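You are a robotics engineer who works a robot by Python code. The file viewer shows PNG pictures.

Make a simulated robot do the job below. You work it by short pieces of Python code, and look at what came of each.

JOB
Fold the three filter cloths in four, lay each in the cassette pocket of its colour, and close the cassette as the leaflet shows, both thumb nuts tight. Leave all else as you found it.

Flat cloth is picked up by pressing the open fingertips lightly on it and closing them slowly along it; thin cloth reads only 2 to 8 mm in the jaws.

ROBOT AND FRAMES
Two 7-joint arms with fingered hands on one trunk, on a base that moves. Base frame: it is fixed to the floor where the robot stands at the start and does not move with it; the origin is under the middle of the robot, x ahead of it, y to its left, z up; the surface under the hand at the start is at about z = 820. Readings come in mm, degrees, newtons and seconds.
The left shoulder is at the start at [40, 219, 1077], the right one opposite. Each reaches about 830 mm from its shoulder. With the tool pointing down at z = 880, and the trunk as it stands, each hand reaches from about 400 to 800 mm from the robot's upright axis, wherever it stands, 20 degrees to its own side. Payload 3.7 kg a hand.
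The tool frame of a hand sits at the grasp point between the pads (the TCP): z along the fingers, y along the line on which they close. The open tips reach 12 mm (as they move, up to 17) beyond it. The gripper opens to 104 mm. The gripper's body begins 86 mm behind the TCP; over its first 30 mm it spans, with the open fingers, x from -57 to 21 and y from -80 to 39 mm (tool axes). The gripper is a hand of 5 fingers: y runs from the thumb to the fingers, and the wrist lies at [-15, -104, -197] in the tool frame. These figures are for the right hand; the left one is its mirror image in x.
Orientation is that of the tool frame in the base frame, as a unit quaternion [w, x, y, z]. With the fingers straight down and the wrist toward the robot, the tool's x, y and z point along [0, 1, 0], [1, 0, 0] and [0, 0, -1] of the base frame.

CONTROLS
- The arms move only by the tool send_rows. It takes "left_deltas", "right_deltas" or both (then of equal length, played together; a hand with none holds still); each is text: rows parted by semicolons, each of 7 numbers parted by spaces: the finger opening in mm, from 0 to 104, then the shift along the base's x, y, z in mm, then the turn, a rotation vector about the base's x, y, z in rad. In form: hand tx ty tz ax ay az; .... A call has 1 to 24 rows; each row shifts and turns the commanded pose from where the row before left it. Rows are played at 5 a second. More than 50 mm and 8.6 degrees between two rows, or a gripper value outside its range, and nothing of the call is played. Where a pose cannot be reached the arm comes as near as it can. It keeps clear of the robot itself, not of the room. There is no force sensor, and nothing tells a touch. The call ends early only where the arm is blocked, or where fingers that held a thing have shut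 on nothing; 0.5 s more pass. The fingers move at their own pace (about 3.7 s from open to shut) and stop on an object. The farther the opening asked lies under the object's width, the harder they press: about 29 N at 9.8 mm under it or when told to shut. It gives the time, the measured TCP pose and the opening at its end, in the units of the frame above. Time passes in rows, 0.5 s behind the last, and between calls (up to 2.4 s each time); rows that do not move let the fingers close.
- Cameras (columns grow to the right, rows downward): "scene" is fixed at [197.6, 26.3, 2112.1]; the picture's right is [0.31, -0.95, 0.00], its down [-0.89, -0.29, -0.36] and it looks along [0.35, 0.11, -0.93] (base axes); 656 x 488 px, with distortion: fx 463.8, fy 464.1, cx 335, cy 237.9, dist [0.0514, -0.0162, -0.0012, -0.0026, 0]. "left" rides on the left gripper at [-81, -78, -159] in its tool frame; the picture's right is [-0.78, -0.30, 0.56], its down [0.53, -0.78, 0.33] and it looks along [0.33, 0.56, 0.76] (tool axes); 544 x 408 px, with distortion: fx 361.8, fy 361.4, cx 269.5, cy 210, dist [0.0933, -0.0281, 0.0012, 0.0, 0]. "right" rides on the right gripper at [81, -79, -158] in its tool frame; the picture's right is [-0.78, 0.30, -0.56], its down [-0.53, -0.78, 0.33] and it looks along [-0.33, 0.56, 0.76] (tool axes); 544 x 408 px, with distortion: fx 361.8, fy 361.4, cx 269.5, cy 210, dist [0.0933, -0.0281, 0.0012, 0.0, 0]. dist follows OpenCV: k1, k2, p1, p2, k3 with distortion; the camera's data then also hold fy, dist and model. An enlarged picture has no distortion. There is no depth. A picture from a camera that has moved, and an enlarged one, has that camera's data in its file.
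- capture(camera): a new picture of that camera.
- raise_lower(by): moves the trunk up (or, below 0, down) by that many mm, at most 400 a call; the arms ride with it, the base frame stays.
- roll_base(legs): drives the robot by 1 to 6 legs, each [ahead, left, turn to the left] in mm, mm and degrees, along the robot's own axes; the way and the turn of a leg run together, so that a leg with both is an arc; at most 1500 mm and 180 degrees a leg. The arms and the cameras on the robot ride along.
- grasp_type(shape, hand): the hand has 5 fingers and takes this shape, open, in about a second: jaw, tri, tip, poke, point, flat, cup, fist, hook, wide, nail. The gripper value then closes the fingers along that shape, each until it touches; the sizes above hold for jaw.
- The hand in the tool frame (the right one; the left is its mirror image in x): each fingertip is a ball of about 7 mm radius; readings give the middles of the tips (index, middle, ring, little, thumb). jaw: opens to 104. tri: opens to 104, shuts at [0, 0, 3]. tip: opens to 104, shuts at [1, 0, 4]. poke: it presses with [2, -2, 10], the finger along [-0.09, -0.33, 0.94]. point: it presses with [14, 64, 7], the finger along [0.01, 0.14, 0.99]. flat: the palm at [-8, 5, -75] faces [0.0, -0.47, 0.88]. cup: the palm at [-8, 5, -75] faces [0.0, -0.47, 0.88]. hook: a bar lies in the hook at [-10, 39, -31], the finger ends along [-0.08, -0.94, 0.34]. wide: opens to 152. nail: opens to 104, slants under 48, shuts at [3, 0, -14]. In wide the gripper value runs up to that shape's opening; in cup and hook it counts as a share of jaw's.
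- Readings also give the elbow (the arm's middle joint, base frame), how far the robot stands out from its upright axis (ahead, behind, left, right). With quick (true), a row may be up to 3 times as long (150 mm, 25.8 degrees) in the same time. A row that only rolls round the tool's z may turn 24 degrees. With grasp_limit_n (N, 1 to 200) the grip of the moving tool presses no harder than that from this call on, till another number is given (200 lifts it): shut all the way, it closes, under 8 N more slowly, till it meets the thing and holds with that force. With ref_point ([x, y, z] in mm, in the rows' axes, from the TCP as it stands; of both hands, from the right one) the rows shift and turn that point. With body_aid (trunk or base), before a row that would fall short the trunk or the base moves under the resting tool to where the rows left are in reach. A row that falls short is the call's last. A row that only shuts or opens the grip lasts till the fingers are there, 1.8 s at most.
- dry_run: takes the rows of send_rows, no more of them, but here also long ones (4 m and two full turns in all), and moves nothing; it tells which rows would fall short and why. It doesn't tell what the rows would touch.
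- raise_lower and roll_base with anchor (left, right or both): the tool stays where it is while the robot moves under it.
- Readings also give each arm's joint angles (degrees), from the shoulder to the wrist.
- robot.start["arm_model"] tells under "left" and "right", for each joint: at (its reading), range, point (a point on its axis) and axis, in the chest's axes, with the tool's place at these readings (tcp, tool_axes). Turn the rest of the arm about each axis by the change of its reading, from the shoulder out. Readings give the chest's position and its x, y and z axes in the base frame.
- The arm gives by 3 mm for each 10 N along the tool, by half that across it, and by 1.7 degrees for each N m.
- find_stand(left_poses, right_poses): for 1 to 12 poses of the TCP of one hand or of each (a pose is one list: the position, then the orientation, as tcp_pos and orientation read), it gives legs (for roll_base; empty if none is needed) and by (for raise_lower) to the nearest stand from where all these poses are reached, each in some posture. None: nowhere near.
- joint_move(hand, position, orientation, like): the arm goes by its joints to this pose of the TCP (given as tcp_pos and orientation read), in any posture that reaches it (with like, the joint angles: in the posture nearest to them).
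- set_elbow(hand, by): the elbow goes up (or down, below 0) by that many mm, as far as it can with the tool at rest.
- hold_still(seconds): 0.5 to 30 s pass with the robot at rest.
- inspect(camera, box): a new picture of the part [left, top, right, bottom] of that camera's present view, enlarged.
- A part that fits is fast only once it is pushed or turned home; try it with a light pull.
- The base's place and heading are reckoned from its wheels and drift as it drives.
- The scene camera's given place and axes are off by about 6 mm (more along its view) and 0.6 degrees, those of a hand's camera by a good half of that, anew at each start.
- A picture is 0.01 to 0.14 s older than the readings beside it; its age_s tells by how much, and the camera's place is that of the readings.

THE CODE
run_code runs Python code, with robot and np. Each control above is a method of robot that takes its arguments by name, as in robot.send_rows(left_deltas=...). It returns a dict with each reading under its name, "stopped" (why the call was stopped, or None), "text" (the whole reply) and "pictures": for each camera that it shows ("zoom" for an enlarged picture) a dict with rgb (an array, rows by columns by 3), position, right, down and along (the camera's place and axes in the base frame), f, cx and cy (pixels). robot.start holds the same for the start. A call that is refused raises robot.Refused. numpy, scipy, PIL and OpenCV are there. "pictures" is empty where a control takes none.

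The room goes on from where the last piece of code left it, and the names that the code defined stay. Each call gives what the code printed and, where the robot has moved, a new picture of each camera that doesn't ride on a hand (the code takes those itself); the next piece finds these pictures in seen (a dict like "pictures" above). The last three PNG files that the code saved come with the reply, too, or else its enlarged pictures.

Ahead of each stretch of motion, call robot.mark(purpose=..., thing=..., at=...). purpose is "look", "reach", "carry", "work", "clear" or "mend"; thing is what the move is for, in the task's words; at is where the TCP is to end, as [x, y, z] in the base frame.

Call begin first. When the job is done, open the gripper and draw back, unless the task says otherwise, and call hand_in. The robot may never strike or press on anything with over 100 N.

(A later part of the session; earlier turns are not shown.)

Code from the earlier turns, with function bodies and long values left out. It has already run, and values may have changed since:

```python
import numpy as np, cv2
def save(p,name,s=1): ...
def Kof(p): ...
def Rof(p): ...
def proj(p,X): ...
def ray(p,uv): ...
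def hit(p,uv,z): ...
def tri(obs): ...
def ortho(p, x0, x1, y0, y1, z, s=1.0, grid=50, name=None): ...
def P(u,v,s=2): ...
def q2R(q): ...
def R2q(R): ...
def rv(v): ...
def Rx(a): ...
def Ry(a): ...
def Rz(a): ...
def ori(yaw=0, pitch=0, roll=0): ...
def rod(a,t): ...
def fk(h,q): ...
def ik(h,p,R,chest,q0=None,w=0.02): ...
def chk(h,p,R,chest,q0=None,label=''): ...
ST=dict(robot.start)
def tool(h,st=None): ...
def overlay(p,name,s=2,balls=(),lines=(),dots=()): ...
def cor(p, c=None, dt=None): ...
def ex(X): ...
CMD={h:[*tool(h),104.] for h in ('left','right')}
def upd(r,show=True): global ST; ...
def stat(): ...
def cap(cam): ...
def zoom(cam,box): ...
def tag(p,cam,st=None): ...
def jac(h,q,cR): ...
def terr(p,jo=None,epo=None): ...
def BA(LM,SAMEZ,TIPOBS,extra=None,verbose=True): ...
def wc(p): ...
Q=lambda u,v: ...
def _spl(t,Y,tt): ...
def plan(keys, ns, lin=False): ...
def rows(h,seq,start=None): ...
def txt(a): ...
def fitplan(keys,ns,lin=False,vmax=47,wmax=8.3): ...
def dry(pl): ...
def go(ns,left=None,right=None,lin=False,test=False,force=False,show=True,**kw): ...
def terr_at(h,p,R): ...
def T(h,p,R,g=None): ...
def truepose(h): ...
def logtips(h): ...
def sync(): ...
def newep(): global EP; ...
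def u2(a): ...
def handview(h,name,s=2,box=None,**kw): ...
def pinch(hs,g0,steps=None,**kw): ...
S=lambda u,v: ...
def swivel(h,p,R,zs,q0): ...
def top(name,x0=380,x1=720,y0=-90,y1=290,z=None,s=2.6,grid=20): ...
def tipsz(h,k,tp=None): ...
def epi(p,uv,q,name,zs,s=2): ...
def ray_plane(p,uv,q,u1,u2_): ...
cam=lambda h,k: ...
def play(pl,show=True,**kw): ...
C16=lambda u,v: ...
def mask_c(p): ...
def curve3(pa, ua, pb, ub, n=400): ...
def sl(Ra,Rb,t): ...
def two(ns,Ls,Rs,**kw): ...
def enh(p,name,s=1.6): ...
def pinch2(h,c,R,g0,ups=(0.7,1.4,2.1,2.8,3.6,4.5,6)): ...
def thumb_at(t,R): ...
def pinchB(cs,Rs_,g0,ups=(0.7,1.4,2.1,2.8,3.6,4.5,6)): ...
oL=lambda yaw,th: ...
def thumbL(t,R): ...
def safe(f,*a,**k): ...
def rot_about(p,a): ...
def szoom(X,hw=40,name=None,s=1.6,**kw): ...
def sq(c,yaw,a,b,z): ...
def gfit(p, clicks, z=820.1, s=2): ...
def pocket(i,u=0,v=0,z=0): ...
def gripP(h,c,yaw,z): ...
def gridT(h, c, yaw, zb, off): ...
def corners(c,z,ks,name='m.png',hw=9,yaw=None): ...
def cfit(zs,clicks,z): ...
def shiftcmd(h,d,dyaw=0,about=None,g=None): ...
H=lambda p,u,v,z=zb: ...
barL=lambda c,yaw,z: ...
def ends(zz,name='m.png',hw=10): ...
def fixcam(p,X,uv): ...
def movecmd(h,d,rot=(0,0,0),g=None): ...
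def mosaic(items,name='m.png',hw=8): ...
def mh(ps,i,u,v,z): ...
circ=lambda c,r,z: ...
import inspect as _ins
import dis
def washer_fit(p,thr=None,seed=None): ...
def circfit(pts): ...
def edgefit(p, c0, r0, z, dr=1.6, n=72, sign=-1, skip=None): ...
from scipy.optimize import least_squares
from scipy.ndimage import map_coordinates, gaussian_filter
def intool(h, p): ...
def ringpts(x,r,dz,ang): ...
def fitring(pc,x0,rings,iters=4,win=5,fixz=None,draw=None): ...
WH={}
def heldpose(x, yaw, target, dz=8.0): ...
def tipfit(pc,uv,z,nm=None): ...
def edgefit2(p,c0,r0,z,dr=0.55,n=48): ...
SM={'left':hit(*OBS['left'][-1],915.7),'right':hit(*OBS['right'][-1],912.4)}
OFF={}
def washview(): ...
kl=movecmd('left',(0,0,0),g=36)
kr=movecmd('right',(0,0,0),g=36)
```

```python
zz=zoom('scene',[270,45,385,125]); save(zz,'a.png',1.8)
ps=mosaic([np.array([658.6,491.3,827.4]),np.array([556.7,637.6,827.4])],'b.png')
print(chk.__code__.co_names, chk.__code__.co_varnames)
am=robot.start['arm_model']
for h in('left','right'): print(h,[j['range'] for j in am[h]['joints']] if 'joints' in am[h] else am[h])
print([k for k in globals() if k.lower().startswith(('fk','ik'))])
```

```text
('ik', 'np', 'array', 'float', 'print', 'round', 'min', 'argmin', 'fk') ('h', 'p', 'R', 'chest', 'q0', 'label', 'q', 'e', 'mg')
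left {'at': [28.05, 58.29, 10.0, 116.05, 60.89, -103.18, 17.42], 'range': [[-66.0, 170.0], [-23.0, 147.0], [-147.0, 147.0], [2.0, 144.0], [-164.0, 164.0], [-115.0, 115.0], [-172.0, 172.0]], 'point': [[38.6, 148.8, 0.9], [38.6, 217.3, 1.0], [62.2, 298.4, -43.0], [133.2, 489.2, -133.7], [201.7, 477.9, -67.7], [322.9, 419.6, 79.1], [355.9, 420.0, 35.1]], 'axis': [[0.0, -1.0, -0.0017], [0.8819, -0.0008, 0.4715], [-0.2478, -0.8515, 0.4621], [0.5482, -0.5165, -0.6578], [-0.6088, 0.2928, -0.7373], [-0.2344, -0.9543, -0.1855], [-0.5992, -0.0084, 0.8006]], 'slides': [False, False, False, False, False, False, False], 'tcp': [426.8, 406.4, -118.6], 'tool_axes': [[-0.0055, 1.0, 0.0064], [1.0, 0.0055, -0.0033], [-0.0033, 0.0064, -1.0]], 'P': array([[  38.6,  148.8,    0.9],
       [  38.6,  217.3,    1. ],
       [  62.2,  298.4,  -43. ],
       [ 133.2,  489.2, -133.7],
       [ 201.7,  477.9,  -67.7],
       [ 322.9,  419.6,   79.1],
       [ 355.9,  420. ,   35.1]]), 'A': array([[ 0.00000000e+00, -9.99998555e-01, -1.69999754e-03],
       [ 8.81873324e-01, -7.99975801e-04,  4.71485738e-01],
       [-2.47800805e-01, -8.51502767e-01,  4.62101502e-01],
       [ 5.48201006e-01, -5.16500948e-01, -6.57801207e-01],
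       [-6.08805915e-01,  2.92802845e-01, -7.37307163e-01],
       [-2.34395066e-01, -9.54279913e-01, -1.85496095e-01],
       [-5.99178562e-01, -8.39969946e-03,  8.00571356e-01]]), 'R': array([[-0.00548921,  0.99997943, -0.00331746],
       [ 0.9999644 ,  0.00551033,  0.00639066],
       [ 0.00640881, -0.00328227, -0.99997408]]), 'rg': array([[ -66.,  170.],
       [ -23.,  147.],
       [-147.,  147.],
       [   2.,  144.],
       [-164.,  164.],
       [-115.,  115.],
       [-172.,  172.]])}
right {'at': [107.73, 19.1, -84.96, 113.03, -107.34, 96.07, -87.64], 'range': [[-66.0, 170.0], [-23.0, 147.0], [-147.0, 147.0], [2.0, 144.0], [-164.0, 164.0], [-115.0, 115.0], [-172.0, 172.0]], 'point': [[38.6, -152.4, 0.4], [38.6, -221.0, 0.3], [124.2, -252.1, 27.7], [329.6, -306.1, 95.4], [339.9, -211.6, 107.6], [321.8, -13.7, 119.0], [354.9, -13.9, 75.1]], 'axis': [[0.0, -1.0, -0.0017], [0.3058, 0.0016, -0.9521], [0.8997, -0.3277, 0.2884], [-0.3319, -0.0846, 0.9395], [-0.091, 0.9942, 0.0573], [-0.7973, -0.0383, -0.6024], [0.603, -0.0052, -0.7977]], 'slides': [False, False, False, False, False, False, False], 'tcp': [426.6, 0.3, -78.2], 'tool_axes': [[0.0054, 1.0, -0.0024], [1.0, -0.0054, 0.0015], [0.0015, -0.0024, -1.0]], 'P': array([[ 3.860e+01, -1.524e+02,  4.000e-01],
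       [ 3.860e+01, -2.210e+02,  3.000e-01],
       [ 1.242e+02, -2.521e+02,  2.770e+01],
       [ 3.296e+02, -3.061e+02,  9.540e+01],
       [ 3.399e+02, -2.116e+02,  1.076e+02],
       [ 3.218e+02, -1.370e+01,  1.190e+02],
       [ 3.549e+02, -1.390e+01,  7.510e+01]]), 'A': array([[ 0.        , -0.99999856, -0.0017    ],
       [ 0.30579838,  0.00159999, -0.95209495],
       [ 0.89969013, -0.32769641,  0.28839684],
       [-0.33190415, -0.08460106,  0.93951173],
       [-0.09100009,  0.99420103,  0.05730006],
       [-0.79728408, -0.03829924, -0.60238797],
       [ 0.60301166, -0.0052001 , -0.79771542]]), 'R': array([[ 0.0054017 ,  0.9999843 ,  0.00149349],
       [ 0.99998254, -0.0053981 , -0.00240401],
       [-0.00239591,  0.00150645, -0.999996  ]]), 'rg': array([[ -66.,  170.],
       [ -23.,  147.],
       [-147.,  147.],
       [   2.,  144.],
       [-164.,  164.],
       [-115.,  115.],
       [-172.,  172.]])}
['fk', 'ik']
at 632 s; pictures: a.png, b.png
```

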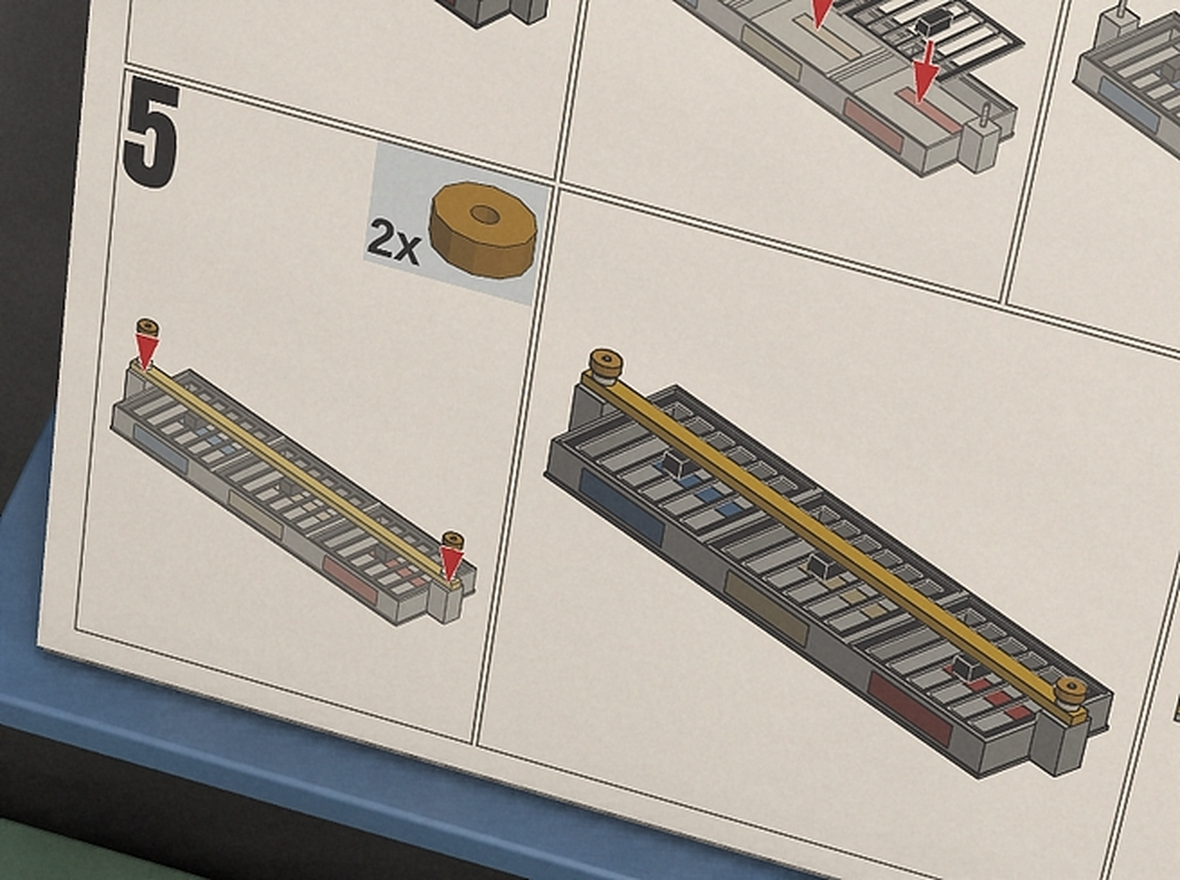

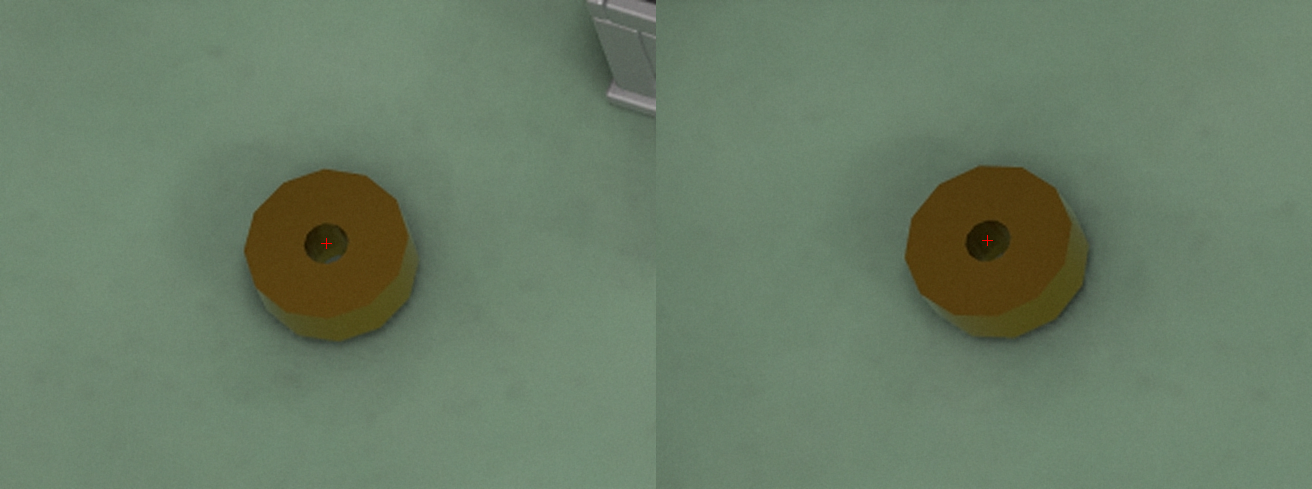

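```python
def dry(h,rows):
    s='; '.join(' '.join('%.4f'%v for v in r) for r in rows)
    r=robot.dry_run(**{h+'_deltas':s}); return r['text']
for h in('left','right'):
    for sg in(1,-1):
        rows=[[36,0,0,20,0,0,0]]+[[36,0,0,0,0,0,sg*np.radians(15)]]*14
        print(h,sg,dry(h,rows)[:700]); print()
print({k:v for k,v in ST.items() if 'allow' in k or 'elbow' in k})
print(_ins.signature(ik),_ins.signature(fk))
```

```text
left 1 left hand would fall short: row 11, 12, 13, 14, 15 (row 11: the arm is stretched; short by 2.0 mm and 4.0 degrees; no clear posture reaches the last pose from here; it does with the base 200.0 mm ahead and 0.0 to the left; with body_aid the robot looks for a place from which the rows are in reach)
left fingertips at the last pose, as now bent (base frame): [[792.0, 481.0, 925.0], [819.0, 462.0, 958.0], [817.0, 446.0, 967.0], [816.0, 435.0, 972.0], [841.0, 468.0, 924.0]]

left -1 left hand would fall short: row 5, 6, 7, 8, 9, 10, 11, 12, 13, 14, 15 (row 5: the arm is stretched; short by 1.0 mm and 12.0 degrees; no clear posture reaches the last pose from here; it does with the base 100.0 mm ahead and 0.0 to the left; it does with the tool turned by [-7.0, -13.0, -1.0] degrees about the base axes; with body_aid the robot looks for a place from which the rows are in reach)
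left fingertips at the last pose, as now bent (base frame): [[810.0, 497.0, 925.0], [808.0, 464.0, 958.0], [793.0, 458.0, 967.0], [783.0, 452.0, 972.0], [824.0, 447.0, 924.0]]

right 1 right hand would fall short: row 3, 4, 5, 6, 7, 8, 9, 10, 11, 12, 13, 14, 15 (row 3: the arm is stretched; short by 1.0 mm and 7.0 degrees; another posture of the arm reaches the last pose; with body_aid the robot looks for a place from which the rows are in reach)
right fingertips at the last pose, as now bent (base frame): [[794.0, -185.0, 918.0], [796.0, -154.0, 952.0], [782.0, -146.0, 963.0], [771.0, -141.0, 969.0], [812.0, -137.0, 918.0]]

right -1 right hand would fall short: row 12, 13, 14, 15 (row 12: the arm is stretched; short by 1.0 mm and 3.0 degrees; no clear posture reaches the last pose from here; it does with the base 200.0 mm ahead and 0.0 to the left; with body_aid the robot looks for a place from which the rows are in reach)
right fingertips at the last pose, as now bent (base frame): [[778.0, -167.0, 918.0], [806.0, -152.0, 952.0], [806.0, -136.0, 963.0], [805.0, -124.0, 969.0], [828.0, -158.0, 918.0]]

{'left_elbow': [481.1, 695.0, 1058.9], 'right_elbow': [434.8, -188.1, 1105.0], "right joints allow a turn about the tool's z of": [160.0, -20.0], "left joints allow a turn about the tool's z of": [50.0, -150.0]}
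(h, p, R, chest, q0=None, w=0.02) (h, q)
at 632 s; pictures: scene
```

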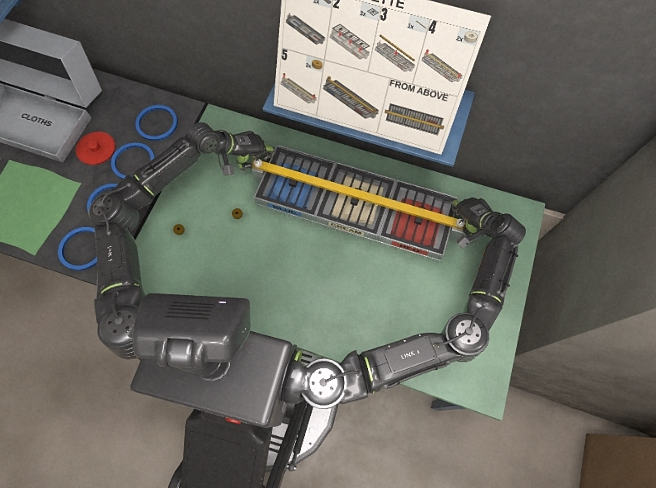

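```python
v1=[(328,169),(367,175),(397,199),(409,236),(400,274),(371,305),(328,319),(286,313),(256,288),(245,251),(254,213),(284,183)]
v2=[(979,166),(1022,167),(1056,189),(1072,223),(1066,262),(1039,296),(997,315),(954,315),(921,294),(905,257),(911,218),(939,185)]
NU=[]
for i,vs in enumerate((v1,v2)):
    X=np.array([mh(ps,i,u,v,827.4) for u,v in vs]); c=X.mean(0); d=X-c
    ph=np.degrees(np.angle(np.exp(12j*np.arctan2(d[:,1],d[:,0])).mean()))/12
    print(c.round(1),np.linalg.norm(d,axis=1).mean().round(2),'vertex phase',round(ph,1),'flat normal',round((ph+15)%30,1)); NU.append((c,(ph+15)%30))
```

```text
[658.7 491.2 827.4] 16.16 vertex phase -6.6 flat normal 8.4
[556.8 637.5 827.4] 16.08 vertex phase 1.0 flat normal 16.0
at 632 s; pictures: none, as the robot has not moved
```

```python
tl,Rl=truepose('left')[:2]; tr_,Rr_=truepose('right')[:2]
def paths(yl,yr):
    RL=ori(yl,1.5,0); RR=ori(yr,1.5,0)
    hl=np.r_[NU[1][0][:2],852]+[4,0,0]-RL@np.array([-2.4,-0.4,-15])*[1,1,0]
    hr=np.r_[NU[0][0][:2],850]+[1,0,0]-RR@np.array([1.8,0,-15])*[1,1,0]
    Ls=[(tl+[0,0,45],Rl,36),(np.array([740,520,945.]),ori(-38,1.5,0),44),(hl+[15,-10,50],RL,44),(hl,RL,44)]
    Rs=[(tr_+[0,0,45],Rr_,36),(np.array([690,-30,950.]),ori(38,1.5,0),44),(hr+[0,-40,55],RR,44),(hr,RR,44)]
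    return Ls,Rs
for yl,yr in((-14,38.4),(-44,68.4)):
    Ls,Rs=paths(yl,yr)
    try: print(yl,yr,two([3,5,12,4],Ls,Rs,test=True))
    except Exception as e: print(yl,yr,e)
ch=np.array(ST['chest position'])
for yr in(38.4,68.4):
    Ls,Rs=paths(-14,yr); 
    try: chk('right',Rs[-1][0]-[0,0,40],Rs[-1][1],ch,np.array(ST['right_joint angles']),str(yr))
    except Exception as e: print(e)
```

```text
-14 38.4 'list' object is not callable
-44 68.4 'list' object is not callable
38.4 right [661.15392445 490.0065765  810.        ] err 0.0 q [ 71.  -6. -87.  79.  41. -66.  52.] marg 17 j2 elb [ 537.  121. 1004.]
68.4 right [661.54628124 490.87578489 810.        ] err 0.0 q [ 78.  -4. -94.  72.  73. -45.  12.] marg 19 j2 elb [ 550.  105. 1042.]
at 632 s; pictures: none, as the robot has not moved
```

```python
import types
def names(f,seen=None):
    out=set(f.__code__.co_names)
    for c in f.__code__.co_consts:
        if isinstance(c,types.CodeType): out|=set(c.co_names)
    return out
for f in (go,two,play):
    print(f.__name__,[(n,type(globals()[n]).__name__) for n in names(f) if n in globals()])
import gc
fs=[o for o in gc.get_objects() if isinstance(o,types.FunctionType) and o.__globals__ is globals()]
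print(sorted({f.__name__ for f in fs if globals().get(f.__name__) is not f}))
dis.dis(play)
```

```text
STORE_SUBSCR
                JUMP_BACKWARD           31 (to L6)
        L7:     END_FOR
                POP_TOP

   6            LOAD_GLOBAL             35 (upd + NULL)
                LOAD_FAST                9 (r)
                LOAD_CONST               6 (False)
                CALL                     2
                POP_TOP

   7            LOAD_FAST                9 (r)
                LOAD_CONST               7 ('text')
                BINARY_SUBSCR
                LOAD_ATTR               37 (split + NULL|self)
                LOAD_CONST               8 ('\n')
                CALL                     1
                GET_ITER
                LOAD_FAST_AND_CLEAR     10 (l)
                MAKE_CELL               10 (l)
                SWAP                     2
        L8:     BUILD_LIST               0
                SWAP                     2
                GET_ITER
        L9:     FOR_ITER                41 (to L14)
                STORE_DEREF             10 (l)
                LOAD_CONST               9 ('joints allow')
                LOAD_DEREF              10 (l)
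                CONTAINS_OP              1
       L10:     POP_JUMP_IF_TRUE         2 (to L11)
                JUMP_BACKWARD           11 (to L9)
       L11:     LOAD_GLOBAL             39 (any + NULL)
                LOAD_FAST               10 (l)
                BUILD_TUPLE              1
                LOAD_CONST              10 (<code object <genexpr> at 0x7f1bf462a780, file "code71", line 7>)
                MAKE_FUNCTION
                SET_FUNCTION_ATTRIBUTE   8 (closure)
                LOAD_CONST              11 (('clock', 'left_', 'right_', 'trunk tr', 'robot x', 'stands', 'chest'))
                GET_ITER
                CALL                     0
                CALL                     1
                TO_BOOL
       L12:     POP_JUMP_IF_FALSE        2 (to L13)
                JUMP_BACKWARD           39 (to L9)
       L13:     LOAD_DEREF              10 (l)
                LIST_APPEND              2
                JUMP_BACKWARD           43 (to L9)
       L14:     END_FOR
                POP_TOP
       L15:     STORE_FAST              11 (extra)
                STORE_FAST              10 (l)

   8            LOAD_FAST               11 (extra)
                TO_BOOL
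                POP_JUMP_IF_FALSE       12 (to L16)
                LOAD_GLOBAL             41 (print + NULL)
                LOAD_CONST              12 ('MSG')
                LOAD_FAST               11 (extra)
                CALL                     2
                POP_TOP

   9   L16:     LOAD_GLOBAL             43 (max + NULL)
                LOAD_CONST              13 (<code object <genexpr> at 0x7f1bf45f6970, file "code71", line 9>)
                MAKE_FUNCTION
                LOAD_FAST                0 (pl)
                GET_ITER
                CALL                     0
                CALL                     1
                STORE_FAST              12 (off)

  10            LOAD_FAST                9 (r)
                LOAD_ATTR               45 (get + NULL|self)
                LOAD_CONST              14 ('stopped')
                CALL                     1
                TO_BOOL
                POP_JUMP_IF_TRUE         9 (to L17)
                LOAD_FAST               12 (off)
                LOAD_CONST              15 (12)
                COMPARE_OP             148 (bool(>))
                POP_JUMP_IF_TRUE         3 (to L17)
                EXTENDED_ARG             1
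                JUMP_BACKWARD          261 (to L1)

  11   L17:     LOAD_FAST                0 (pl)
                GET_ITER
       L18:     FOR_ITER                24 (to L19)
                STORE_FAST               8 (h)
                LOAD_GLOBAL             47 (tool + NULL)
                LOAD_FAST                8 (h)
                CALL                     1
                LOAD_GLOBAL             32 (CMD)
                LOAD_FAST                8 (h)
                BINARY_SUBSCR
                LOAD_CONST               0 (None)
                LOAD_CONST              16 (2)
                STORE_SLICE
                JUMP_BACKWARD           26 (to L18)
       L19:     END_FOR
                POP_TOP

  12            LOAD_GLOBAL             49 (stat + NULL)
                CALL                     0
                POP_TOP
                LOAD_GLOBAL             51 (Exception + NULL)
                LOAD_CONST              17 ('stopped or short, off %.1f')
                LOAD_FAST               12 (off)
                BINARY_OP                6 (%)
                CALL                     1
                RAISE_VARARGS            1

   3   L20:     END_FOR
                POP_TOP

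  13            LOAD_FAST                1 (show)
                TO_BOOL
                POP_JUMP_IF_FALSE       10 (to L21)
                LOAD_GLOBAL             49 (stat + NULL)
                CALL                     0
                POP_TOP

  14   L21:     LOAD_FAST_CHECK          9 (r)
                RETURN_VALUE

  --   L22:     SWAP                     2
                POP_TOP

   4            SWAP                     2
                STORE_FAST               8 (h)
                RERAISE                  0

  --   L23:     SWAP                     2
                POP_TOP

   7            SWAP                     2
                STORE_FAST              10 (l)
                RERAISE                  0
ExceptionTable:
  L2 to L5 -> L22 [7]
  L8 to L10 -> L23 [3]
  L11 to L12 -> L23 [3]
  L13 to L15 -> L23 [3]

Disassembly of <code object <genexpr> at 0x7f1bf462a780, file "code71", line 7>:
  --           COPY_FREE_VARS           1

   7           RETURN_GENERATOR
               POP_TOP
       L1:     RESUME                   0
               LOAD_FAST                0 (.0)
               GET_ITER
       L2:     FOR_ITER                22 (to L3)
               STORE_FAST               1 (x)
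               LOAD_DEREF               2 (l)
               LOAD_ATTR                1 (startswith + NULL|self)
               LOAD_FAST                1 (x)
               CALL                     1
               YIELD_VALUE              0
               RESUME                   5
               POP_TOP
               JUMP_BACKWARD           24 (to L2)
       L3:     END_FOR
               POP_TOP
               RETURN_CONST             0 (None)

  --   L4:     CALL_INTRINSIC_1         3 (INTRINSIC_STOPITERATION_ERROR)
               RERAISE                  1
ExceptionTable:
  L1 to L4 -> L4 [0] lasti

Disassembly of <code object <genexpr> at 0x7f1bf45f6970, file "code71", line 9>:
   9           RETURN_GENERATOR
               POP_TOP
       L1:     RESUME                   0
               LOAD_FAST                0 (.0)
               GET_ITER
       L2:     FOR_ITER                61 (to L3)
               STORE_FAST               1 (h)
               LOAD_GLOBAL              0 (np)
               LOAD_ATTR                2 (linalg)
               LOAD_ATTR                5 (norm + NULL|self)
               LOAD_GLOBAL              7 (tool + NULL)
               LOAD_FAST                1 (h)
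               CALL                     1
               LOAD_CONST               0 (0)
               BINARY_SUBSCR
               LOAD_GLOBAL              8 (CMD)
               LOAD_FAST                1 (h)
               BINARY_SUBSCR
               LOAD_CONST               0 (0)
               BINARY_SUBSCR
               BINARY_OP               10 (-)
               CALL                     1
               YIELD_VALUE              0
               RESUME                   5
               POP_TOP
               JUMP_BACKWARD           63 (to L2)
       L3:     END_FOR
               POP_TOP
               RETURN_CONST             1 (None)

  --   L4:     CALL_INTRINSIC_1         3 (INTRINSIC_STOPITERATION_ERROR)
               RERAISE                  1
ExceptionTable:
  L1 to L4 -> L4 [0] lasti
at 632 s; pictures: none, as the robot has not moved
```

```python
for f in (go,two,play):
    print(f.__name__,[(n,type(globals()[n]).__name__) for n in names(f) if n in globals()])
print(sorted({f.__name__ for f in fs if globals().get(f.__name__) is not f}))
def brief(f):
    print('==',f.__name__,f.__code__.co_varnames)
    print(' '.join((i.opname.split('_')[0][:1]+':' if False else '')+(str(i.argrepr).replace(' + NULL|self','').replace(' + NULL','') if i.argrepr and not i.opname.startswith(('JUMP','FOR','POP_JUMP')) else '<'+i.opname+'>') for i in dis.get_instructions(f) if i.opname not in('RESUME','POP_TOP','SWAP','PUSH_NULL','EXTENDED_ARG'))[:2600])
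brief(play); brief(go)
```

```text
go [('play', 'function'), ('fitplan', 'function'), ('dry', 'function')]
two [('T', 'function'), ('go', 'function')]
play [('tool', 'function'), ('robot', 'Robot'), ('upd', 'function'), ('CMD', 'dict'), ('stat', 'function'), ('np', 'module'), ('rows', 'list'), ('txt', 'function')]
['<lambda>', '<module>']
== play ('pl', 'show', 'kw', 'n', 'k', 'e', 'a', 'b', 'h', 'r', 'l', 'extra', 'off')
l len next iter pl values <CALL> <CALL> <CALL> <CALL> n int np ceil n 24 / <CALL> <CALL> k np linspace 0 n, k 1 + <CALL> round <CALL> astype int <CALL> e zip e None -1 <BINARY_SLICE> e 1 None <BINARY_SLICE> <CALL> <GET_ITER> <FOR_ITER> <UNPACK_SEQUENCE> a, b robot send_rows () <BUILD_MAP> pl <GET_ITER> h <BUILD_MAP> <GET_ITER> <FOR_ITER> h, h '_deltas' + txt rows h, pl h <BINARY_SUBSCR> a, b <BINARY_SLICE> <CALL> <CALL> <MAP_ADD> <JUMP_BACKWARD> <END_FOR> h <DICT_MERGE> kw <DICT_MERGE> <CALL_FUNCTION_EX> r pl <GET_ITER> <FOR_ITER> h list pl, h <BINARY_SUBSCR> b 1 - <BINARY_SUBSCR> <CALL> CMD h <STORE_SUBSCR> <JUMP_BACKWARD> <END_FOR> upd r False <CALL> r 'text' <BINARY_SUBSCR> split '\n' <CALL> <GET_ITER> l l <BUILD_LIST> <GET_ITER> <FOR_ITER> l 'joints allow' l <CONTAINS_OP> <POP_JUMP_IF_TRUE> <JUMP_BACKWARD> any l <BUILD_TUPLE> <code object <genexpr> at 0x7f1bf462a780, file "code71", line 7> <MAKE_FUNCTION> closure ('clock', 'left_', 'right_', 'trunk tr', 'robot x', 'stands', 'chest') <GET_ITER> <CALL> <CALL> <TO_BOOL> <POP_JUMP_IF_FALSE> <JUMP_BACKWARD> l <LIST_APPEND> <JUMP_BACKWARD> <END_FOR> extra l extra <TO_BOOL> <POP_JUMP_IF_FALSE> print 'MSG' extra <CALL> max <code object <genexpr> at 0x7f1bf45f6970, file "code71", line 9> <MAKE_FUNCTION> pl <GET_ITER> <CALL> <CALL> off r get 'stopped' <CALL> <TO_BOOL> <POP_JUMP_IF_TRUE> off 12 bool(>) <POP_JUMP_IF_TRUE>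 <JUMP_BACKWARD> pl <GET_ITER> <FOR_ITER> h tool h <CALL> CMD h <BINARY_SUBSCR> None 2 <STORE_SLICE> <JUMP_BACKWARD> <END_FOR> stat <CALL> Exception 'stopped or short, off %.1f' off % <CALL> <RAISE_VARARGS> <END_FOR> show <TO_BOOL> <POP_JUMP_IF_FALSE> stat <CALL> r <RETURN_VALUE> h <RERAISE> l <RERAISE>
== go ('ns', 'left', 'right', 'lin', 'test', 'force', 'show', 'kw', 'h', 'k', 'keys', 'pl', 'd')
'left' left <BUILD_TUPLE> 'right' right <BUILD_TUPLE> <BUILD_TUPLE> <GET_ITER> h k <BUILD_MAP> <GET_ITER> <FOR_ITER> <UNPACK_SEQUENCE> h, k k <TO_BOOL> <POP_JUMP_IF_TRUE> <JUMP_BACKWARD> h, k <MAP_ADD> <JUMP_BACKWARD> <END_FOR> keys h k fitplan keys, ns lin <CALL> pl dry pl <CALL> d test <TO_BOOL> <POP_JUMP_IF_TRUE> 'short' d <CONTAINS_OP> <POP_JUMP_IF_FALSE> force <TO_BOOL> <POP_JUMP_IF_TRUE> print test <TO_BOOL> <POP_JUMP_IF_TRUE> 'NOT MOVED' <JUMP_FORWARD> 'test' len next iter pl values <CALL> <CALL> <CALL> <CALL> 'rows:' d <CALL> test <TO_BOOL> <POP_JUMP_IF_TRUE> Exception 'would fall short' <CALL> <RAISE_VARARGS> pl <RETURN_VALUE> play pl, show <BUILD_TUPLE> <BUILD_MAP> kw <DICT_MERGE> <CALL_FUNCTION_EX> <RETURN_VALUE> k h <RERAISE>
at 632 s; pictures: none, as the robot has not moved
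```

```python
from scipy.spatial.transform import Rotation as _Rot
def rows(h,poses):
    p,R,g=CMD[h]; out=[]
    for (p2,R2,g2) in poses:
        if g2 is not None: g=g2
        out.append([float(g),*(np.array(p2,float)-p),*_Rot.from_matrix(np.array(R2)@np.array(R).T).as_rotvec()]); p,R=np.array(p2,float),R2
    return out
def dry(pl):
    n=len(next(iter(pl.values()))); idx=np.unique(np.linspace(0,n-1,min(n,24)).round().astype(int))
    r=robot.dry_run(**{h+'_deltas':txt(rows(h,[pl[h][i] for i in idx])) for h in pl})
    return ' | '.join(l for l in r['text'].split('\n') if l and 'fingertips at' not in l)
print(txt(rows('left',[movecmd('left',(1,2,3),(0,0,5)),movecmd('left',(1,2,4),(0,0,6),g=20)])))
for yl,yr in((-14,38.4),(-44,68.4)):
    Ls,Rs=paths(yl,yr)
    pl=two([3,5,12,4],Ls,Rs,test=True)
```

```text
36.0 1.00 2.00 3.00 0.00000 0.00000 0.08727; 20.0 0.00 0.00 1.00 0.00000 0.00000 0.01745
Traceback (most recent call last):
  File "code277", line 15, in <module>
    pl=two([3,5,12,4],Ls,Rs,test=True)
  File "code118", line 3, in two
    return go(ns,left=[T('left',p,R,g) for p,R,g in Ls],right=[T('right',p,R,g) for p,R,g in Rs],**kw)
  File "code15", line 55, in go
    pl=fitplan(keys,ns,lin); d=dry(pl)
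  File "code15", line 32, in fitplan
    a=rows(h,pl[h]); m=(np.linalg.norm(a[:,1:4],axis=1)>vmax)|(np.degrees(np.linalg.norm(a[:,4:],axis=1))>wmax)
                                       ~^^^^^^^
TypeError: list indices must be integers or slices, not tuple
at 632 s; pictures: none, as the robot has not moved
```

```python
def rows(h,poses):
    p,R,g=CMD[h]; out=[]
    for (p2,R2,g2) in poses:
        if g2 is not None: g=g2
        out.append([float(g),*(np.array(p2,float)-p),*_Rot.from_matrix(np.array(R2)@np.array(R).T).as_rotvec()]); p,R=np.array(p2,float),R2
    return np.array(out)
for yl,yr in((-14,38.4),(-44,68.4)):
    Ls,Rs=paths(yl,yr)
    pl=two([3,5,12,4],Ls,Rs,test=True)
    print(np.array([p for p,_,_ in pl['right']])[::3].round(0).tolist())
    print(np.array([p for p,_,_ in pl['left']])[::3].round(0).tolist())
```

```text
test 25 rows: every row is in reach
[[803.0, -162.0, 898.0], [792.0, -153.0, 935.0], [705.0, -66.0, 946.0], [683.0, 34.0, 945.0], [675.0, 163.0, 939.0], [670.0, 295.0, 928.0], [667.0, 403.0, 914.0], [666.0, 460.0, 890.0], [666.0, 486.0, 846.0]]
[[815.0, 472.0, 905.0], [809.0, 476.0, 939.0], [758.0, 511.0, 945.0], [713.0, 541.0, 944.0], [668.0, 572.0, 938.0], [626.0, 600.0, 928.0], [593.0, 622.0, 914.0], [574.0, 635.0, 892.0], [564.0, 641.0, 853.0]]
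test 25 rows: every row is in reach
[[803.0, -162.0, 898.0], [792.0, -153.0, 935.0], [705.0, -66.0, 946.0], [684.0, 35.0, 945.0], [675.0, 163.0, 939.0], [670.0, 296.0, 928.0], [667.0, 403.0, 913.0], [666.0, 460.0, 890.0], [666.0, 487.0, 846.0]]
[[815.0, 472.0, 905.0], [809.0, 476.0, 939.0], [758.0, 511.0, 945.0], [713.0, 541.0, 944.0], [669.0, 571.0, 938.0], [627.0, 599.0, 928.0], [594.0, 621.0, 914.0], [575.0, 634.0, 892.0], [565.0, 640.0, 853.0]]
at 632 s; pictures: scene
```

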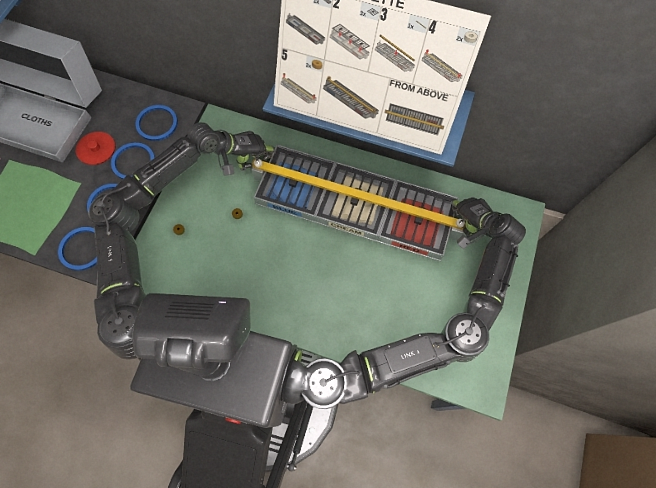

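```python
Ls,Rs=paths(-14,38.4)
robot.mark(purpose='reach',thing='thumb nuts',at=[float(v) for v in Rs[-1][0]])
two([3,4,11,4],Ls,Rs)
NB={'left':[222,205,358,340],'right':[186,205,322,340]}
zl=zoom('left',NB['left']); zr=zoom('right',NB['right'])
for h,p,nm,i in(('left',zl,'a.png',1),('right',zr,'b.png',0)):
    overlay(wc(p),nm,s=2,lines=[circ(NU[i][0][:2],16.1,827.4),circ(NU[i][0][:2],4.3,827.4)]); logtips(h)
```

```text
left [563.8 641.4 852.4] err [-0.  -0.  -0.4] [-0.1 -0.  -0. ] w 44.0 q [71, 93, -84, 130, 63, -44, 30]
right [665.2 486.3 846.4] err [-0.5  0.6  0. ] [-0.1  0.1 -0.1] w 42.8 q [90, -2, -101, 85, 56, -58, 65]
t 639.3 chest [200.9, 290.6, 1104.7] base [198.9, 283.1, 3.0]
left nail 44.0 [[-1.6, 30.5, -14.1], [9.0, -4.5, -46.2], [25.3, -6.9, -54.3], [36.3, -7.8, -62.2], [-1.3, -29.7, -15.1]]
right nail 42.8 [[1.2, 29.1, -12.4], [-8.7, -4.4, -47.9], [-24.7, -7.4, -55.1], [-35.9, -8.4, -61.5], [0.4, -29.5, -14.6]]
at 639 s; pictures: scene, a.png, b.png
```

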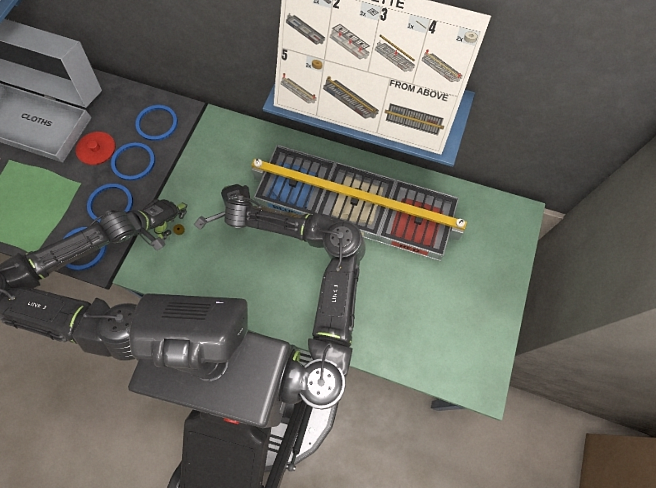

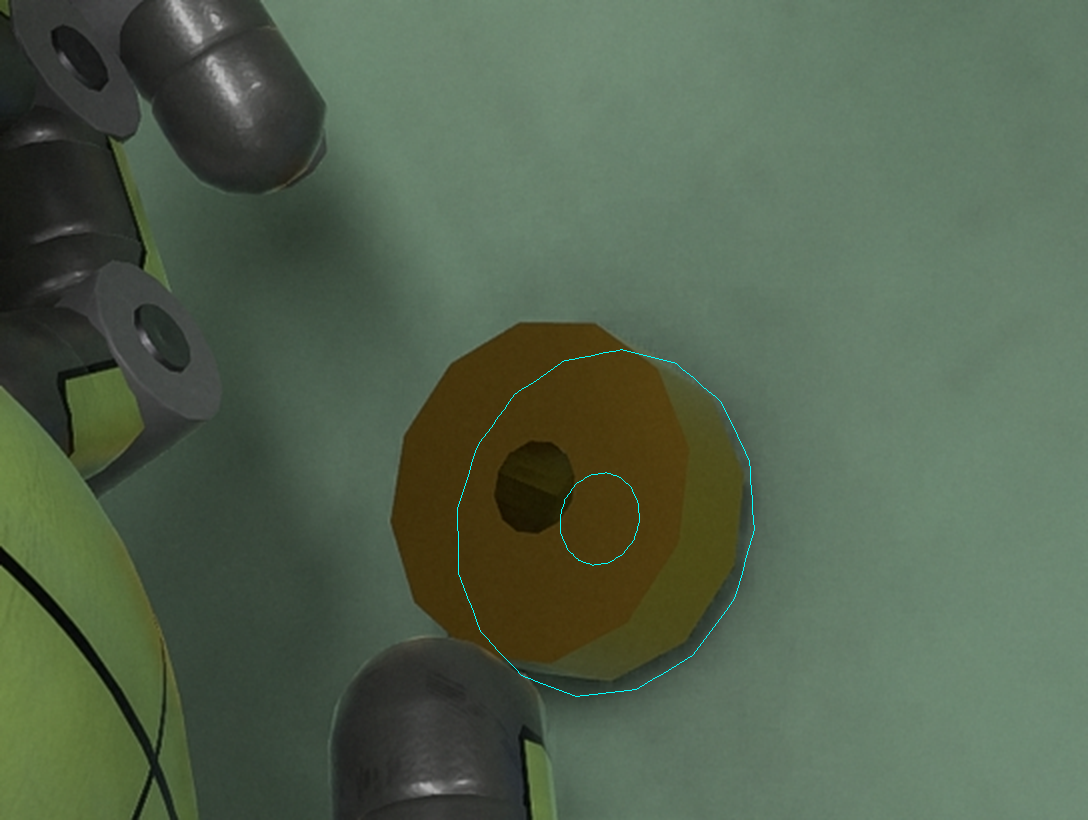

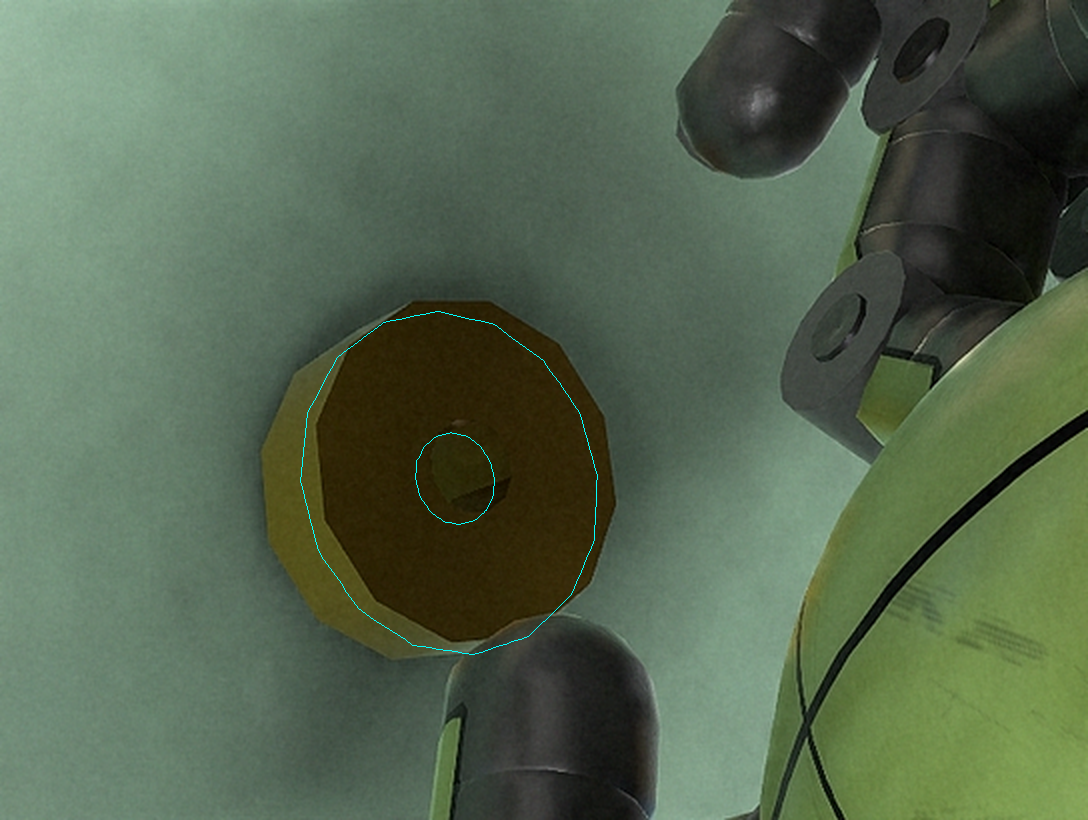

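```python
RN=16.0; HN=12.0
def nutverts(x,r,dz):
    ang=x[5]+np.arange(12)*np.pi/6
    return ringpts(x,r,dz,ang)
def nutedges(x,cam,hole=True):
    # list of (r,dz,k) edges that can be seen
    E=[(RN,0,k) for k in range(12)]
    Rr=rv(np.array([x[3],x[4],0.]))
    for k in range(12):
        a=x[5]+(k+0.5)*np.pi/6; nrm=Rr@np.array([np.cos(a),np.sin(a),0]); mid=x[:3]+nrm*RN*0.966
        v=np.array(cam['position'])-mid
        if nrm@v/np.linalg.norm(v)>0.12: E.append((RN,HN,k))
    return E
def fitnut(pc,x0,iters=4,win=6,prior=None,draw=None,balls=None):
    g=gaussian_filter(np.sqrt(pc['rgb'].astype(float))*16,(0.8,0.8,0)); x=np.array(x0,float); ts=np.linspace(0.15,0.85,8)
    H_,W_=g.shape[:2]
    def epts(x,E):
        V={0:nutverts(x,RN,0),HN:nutverts(x,RN,HN)}
        A=np.array([V[dz][k] for r,dz,k in E]); B=np.array([V[dz][(k+1)%12] for r,dz,k in E])
        return (A[:,None,:]+(B-A)[:,None,:]*ts[None,:,None]).reshape(-1,3),A,B
    for it in range(iters):
        E=nutedges(x,pc); X,A,B=epts(x,E); uv=np.array(proj(pc,X)); t=np.repeat(np.array(proj(pc,B))-np.array(proj(pc,A)),len(ts),0)
        t/=np.linalg.norm(t,axis=1)[:,None]; nn=np.c_[t[:,1],-t[:,0]]; w=win if it<2 else 2.5; s=np.linspace(-w,w,int(w*8)+1)
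        q=uv[:,None,:]+s[None,:,None]*nn[:,None,:]
        v=np.array([map_coordinates(g[:,:,c],[q[...,1],q[...,0]],order=1,mode='nearest') for c in range(3)])
        d=np.linalg.norm(np.gradient(v,axis=2),axis=0); k=d.argmax(1); ok=(k>0)&(k<len(s)-1)&(d.max(1)>1.0)
        if balls is not None:
            for b,rb in balls:
                ub=np.array(proj(pc,np.array([b])))[0]; rp=pc['f']*rb/np.linalg.norm(b-np.array(pc['position']))
                ok&=np.linalg.norm(uv-ub,axis=1)>rp
        Q=q[np.arange(len(k)),k]
        def f(x):
            e=((np.array(proj(pc,epts(x,E)[0]))-Q)*nn).sum(1)[ok]
            if prior is not None: e=np.r_[e,[(x[i]-m)/sd for i,m,sd in prior]]
            return e
        x=least_squares(f,x,loss='soft_l1',f_scale=0.4,x_scale=[1,1,1,.05,.05,.05]).x
    if draw:
        V=nutverts(x,RN,0); Vb=nutverts(x,RN,HN)
        overlay(pc,draw,s=2,lines=[np.r_[V,V[:1]],ringpts(x,4.3,0,np.radians(np.arange(0,361,15.)))]+[np.array([Vb[k],Vb[(k+1)%12]]) for r,dz,k in E if dz>0])
    return x,np.median(np.abs(f(x))),int(ok.sum())
def tipballs(h): 
    t=np.array(ST[h+'_fingertips']); return [(t[0],8.5),(t[4],9.5),(t[4]+[0,0,3],9.5)]
NH={}
for h,p,nm,uv,zt in(('left',zl,'a.png',(535/2,487/2),830),('right',zr,'b.png',(470/2,467/2),827.4)):
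    tp,tR=truepose(h)[:2]; pc=intool(h,p); c=tR.T@(hit(wc(p),uv,zt)-tp)
    x,e,n=fitnut(pc,np.r_[c,np.radians(1.5),0,np.radians(15)],draw=nm,balls=tipballs(h)); NH[h]=x
    tips=np.array(ST[h+'_fingertips'])[[0,4]]
    print(h,x[:3].round(2),np.degrees(x[3:]).round(1),round(e,2),n,'world',(tp+tR@x[:3]).round(1),'tcp',tp.round(1))
```

```text
left [-0.61 -1.63 19.08] [ 0.6  2.4 15.3] 0.32 115 world [561.1 639.2 832.7] tcp [562.3 639.6 851.8]
right [ 1.75 -0.98 17.84] [ 0.2 -0.9 15. ] 0.27 120 world [658.4 491.8 831.4] tcp [659.9 490.8 849.2]
at 639 s; pictures: a.png, b.png
```

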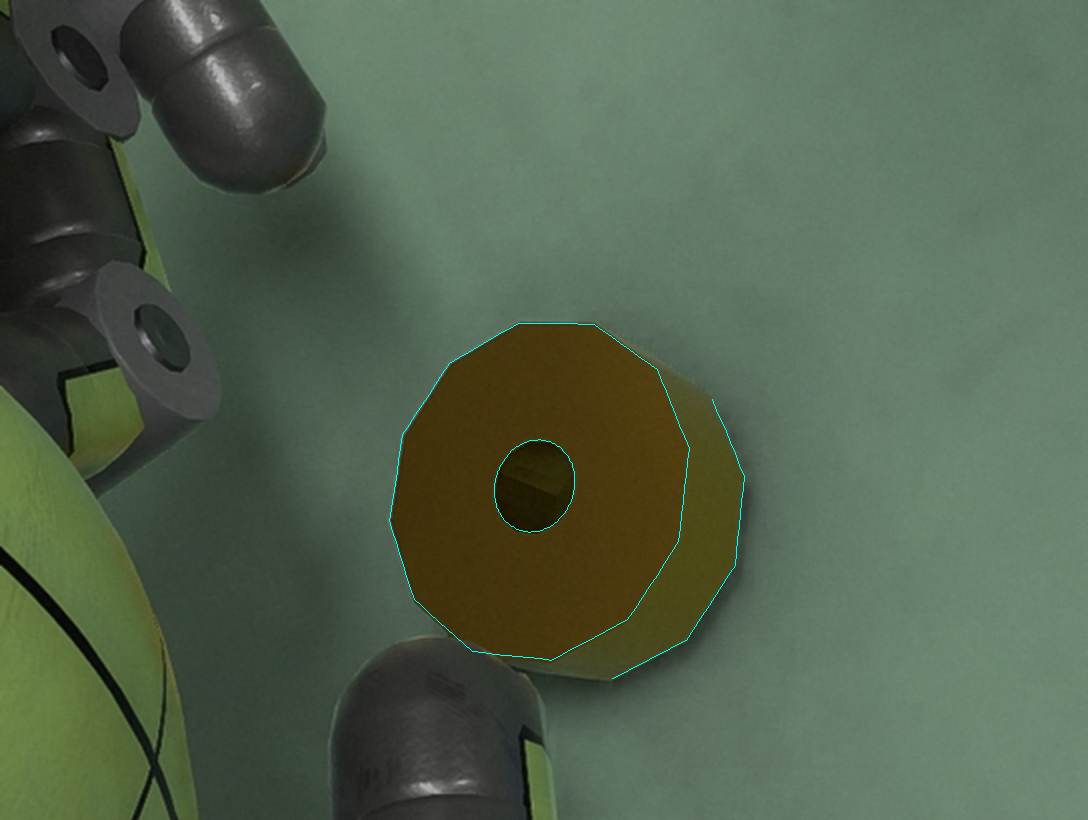

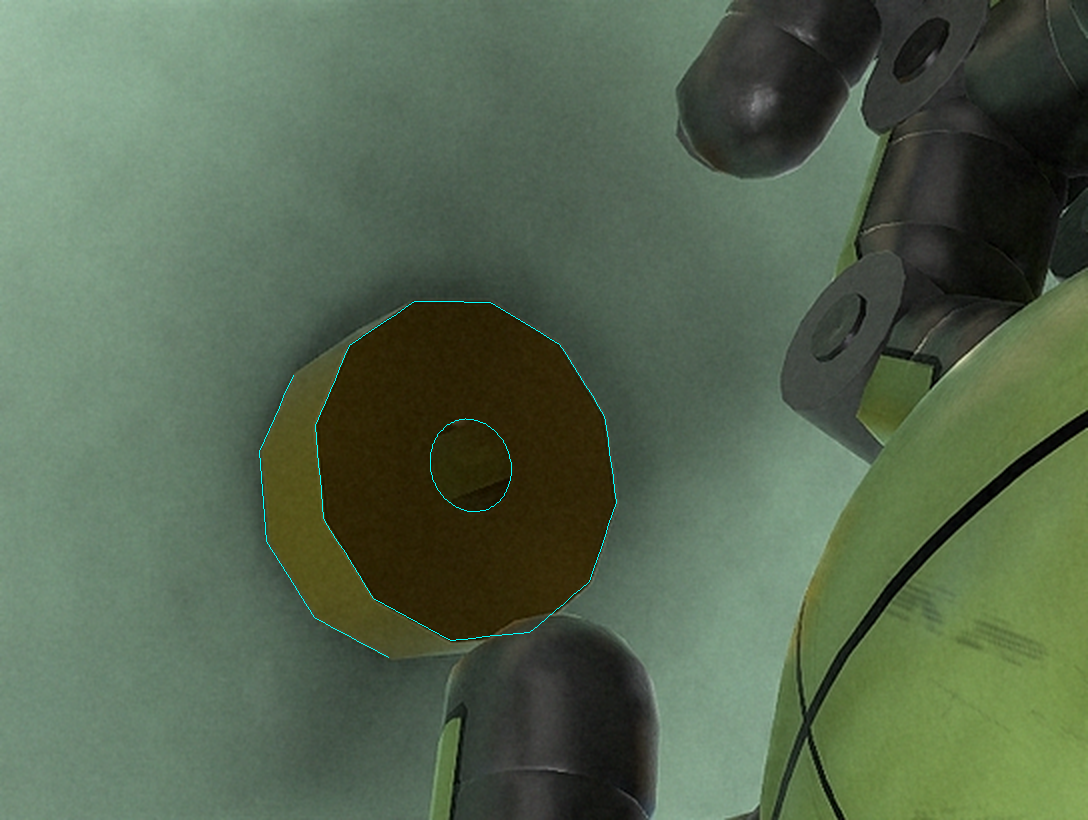

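```python
RN=16.25; HN=12.2
tgt={'left':np.array([-2.2,-0.3]),'right':np.array([1.9,0.0])}
K={}
for h,p in(('left',zl),('right',zr)):
    tp,tR=truepose(h)[:2]; pc=intool(h,p)
    x,e,n=fitnut(pc,NH[h],balls=tipballs(h)); NH[h]=x; Xn=tp+tR@x[:3]
    # nut top is to end at tool z -13.5 (nails about 3 mm over the table)
    d=Xn-(tp+tR@np.r_[tgt[h],-13.5]); K[h]=d
    print(h,x[:3].round(2),np.degrees(x[3:]).round(1),round(e,2),n,'world',Xn.round(1),'move',d.round(1))
go([1,3],left=[movecmd('left',K['left']*[0.8,0.8,0.3]),movecmd('left',K['left'])],right=[movecmd('right',K['right']*[0.8,0.8,0.3]),movecmd('right',K['right'])],lin=True)
NB={'left':[205,205,341,340],'right':[203,205,339,340]}
def nutlook(prior=None,z0=None,draw=True):
    out={}
    for h,nm in(('left','a.png'),('right','b.png')):
        p=zoom(h,NB[h]); tp,tR=truepose(h)[:2]; pc=intool(h,p); x0=NH[h].copy()
        if z0 is not None: x0[:3]=np.r_[tgt[h],z0]
        x,e,n=fitnut(pc,x0,iters=5,win=8,draw=nm if draw else None,balls=tipballs(h),prior=prior); NH[h]=x; out[h]=p
        print(h,x[:3].round(2),np.degrees(x[3:]).round(1),round(e,2),n,'world',(tp+tR@x[:3]).round(2))
    return out
nv=nutlook(z0=-13.5)
```

```text
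left [ 0.7  -0.4  21.86] [ 0.6  2.3 15.3] 0.27 115 world [562.6 640.2 829.9] move [  1.5   2.6 -35.4]
right [ 0.52  0.26 20.66] [ 0.1 -0.9 14.9] 0.27 120 world [660.2 491.7 828.6] move [  1.7  -0.5 -34.1]
left [565.5 644.6 817.3] err [ 0.2  0.6 -0.2] [-0.1 -0.  -0. ] w 44.0 q [67, 92, -88, 128, 56, -39, 34]
right [667.1 485.  812.6] err [-0.3 -0.2  0.4] [-0.2  0.1 -0.1] w 42.8 q [81, -2, -97, 83, 48, -60, 62]
t 640.6 chest [200.9, 290.8, 1105.8] base [198.9, 283.1, 3.0]
left [ -3.53  -0.49 -14.01] [ 0.5  2.2 15.6] 0.5 120 world [562.27 639.51 830.68]
right [  2.72  -0.15 -13.61] [ 0.2 -0.7 15. ] 0.51 120 world [660.3  491.58 829.56]
at 641 s; pictures: scene, a.png, b.png
```

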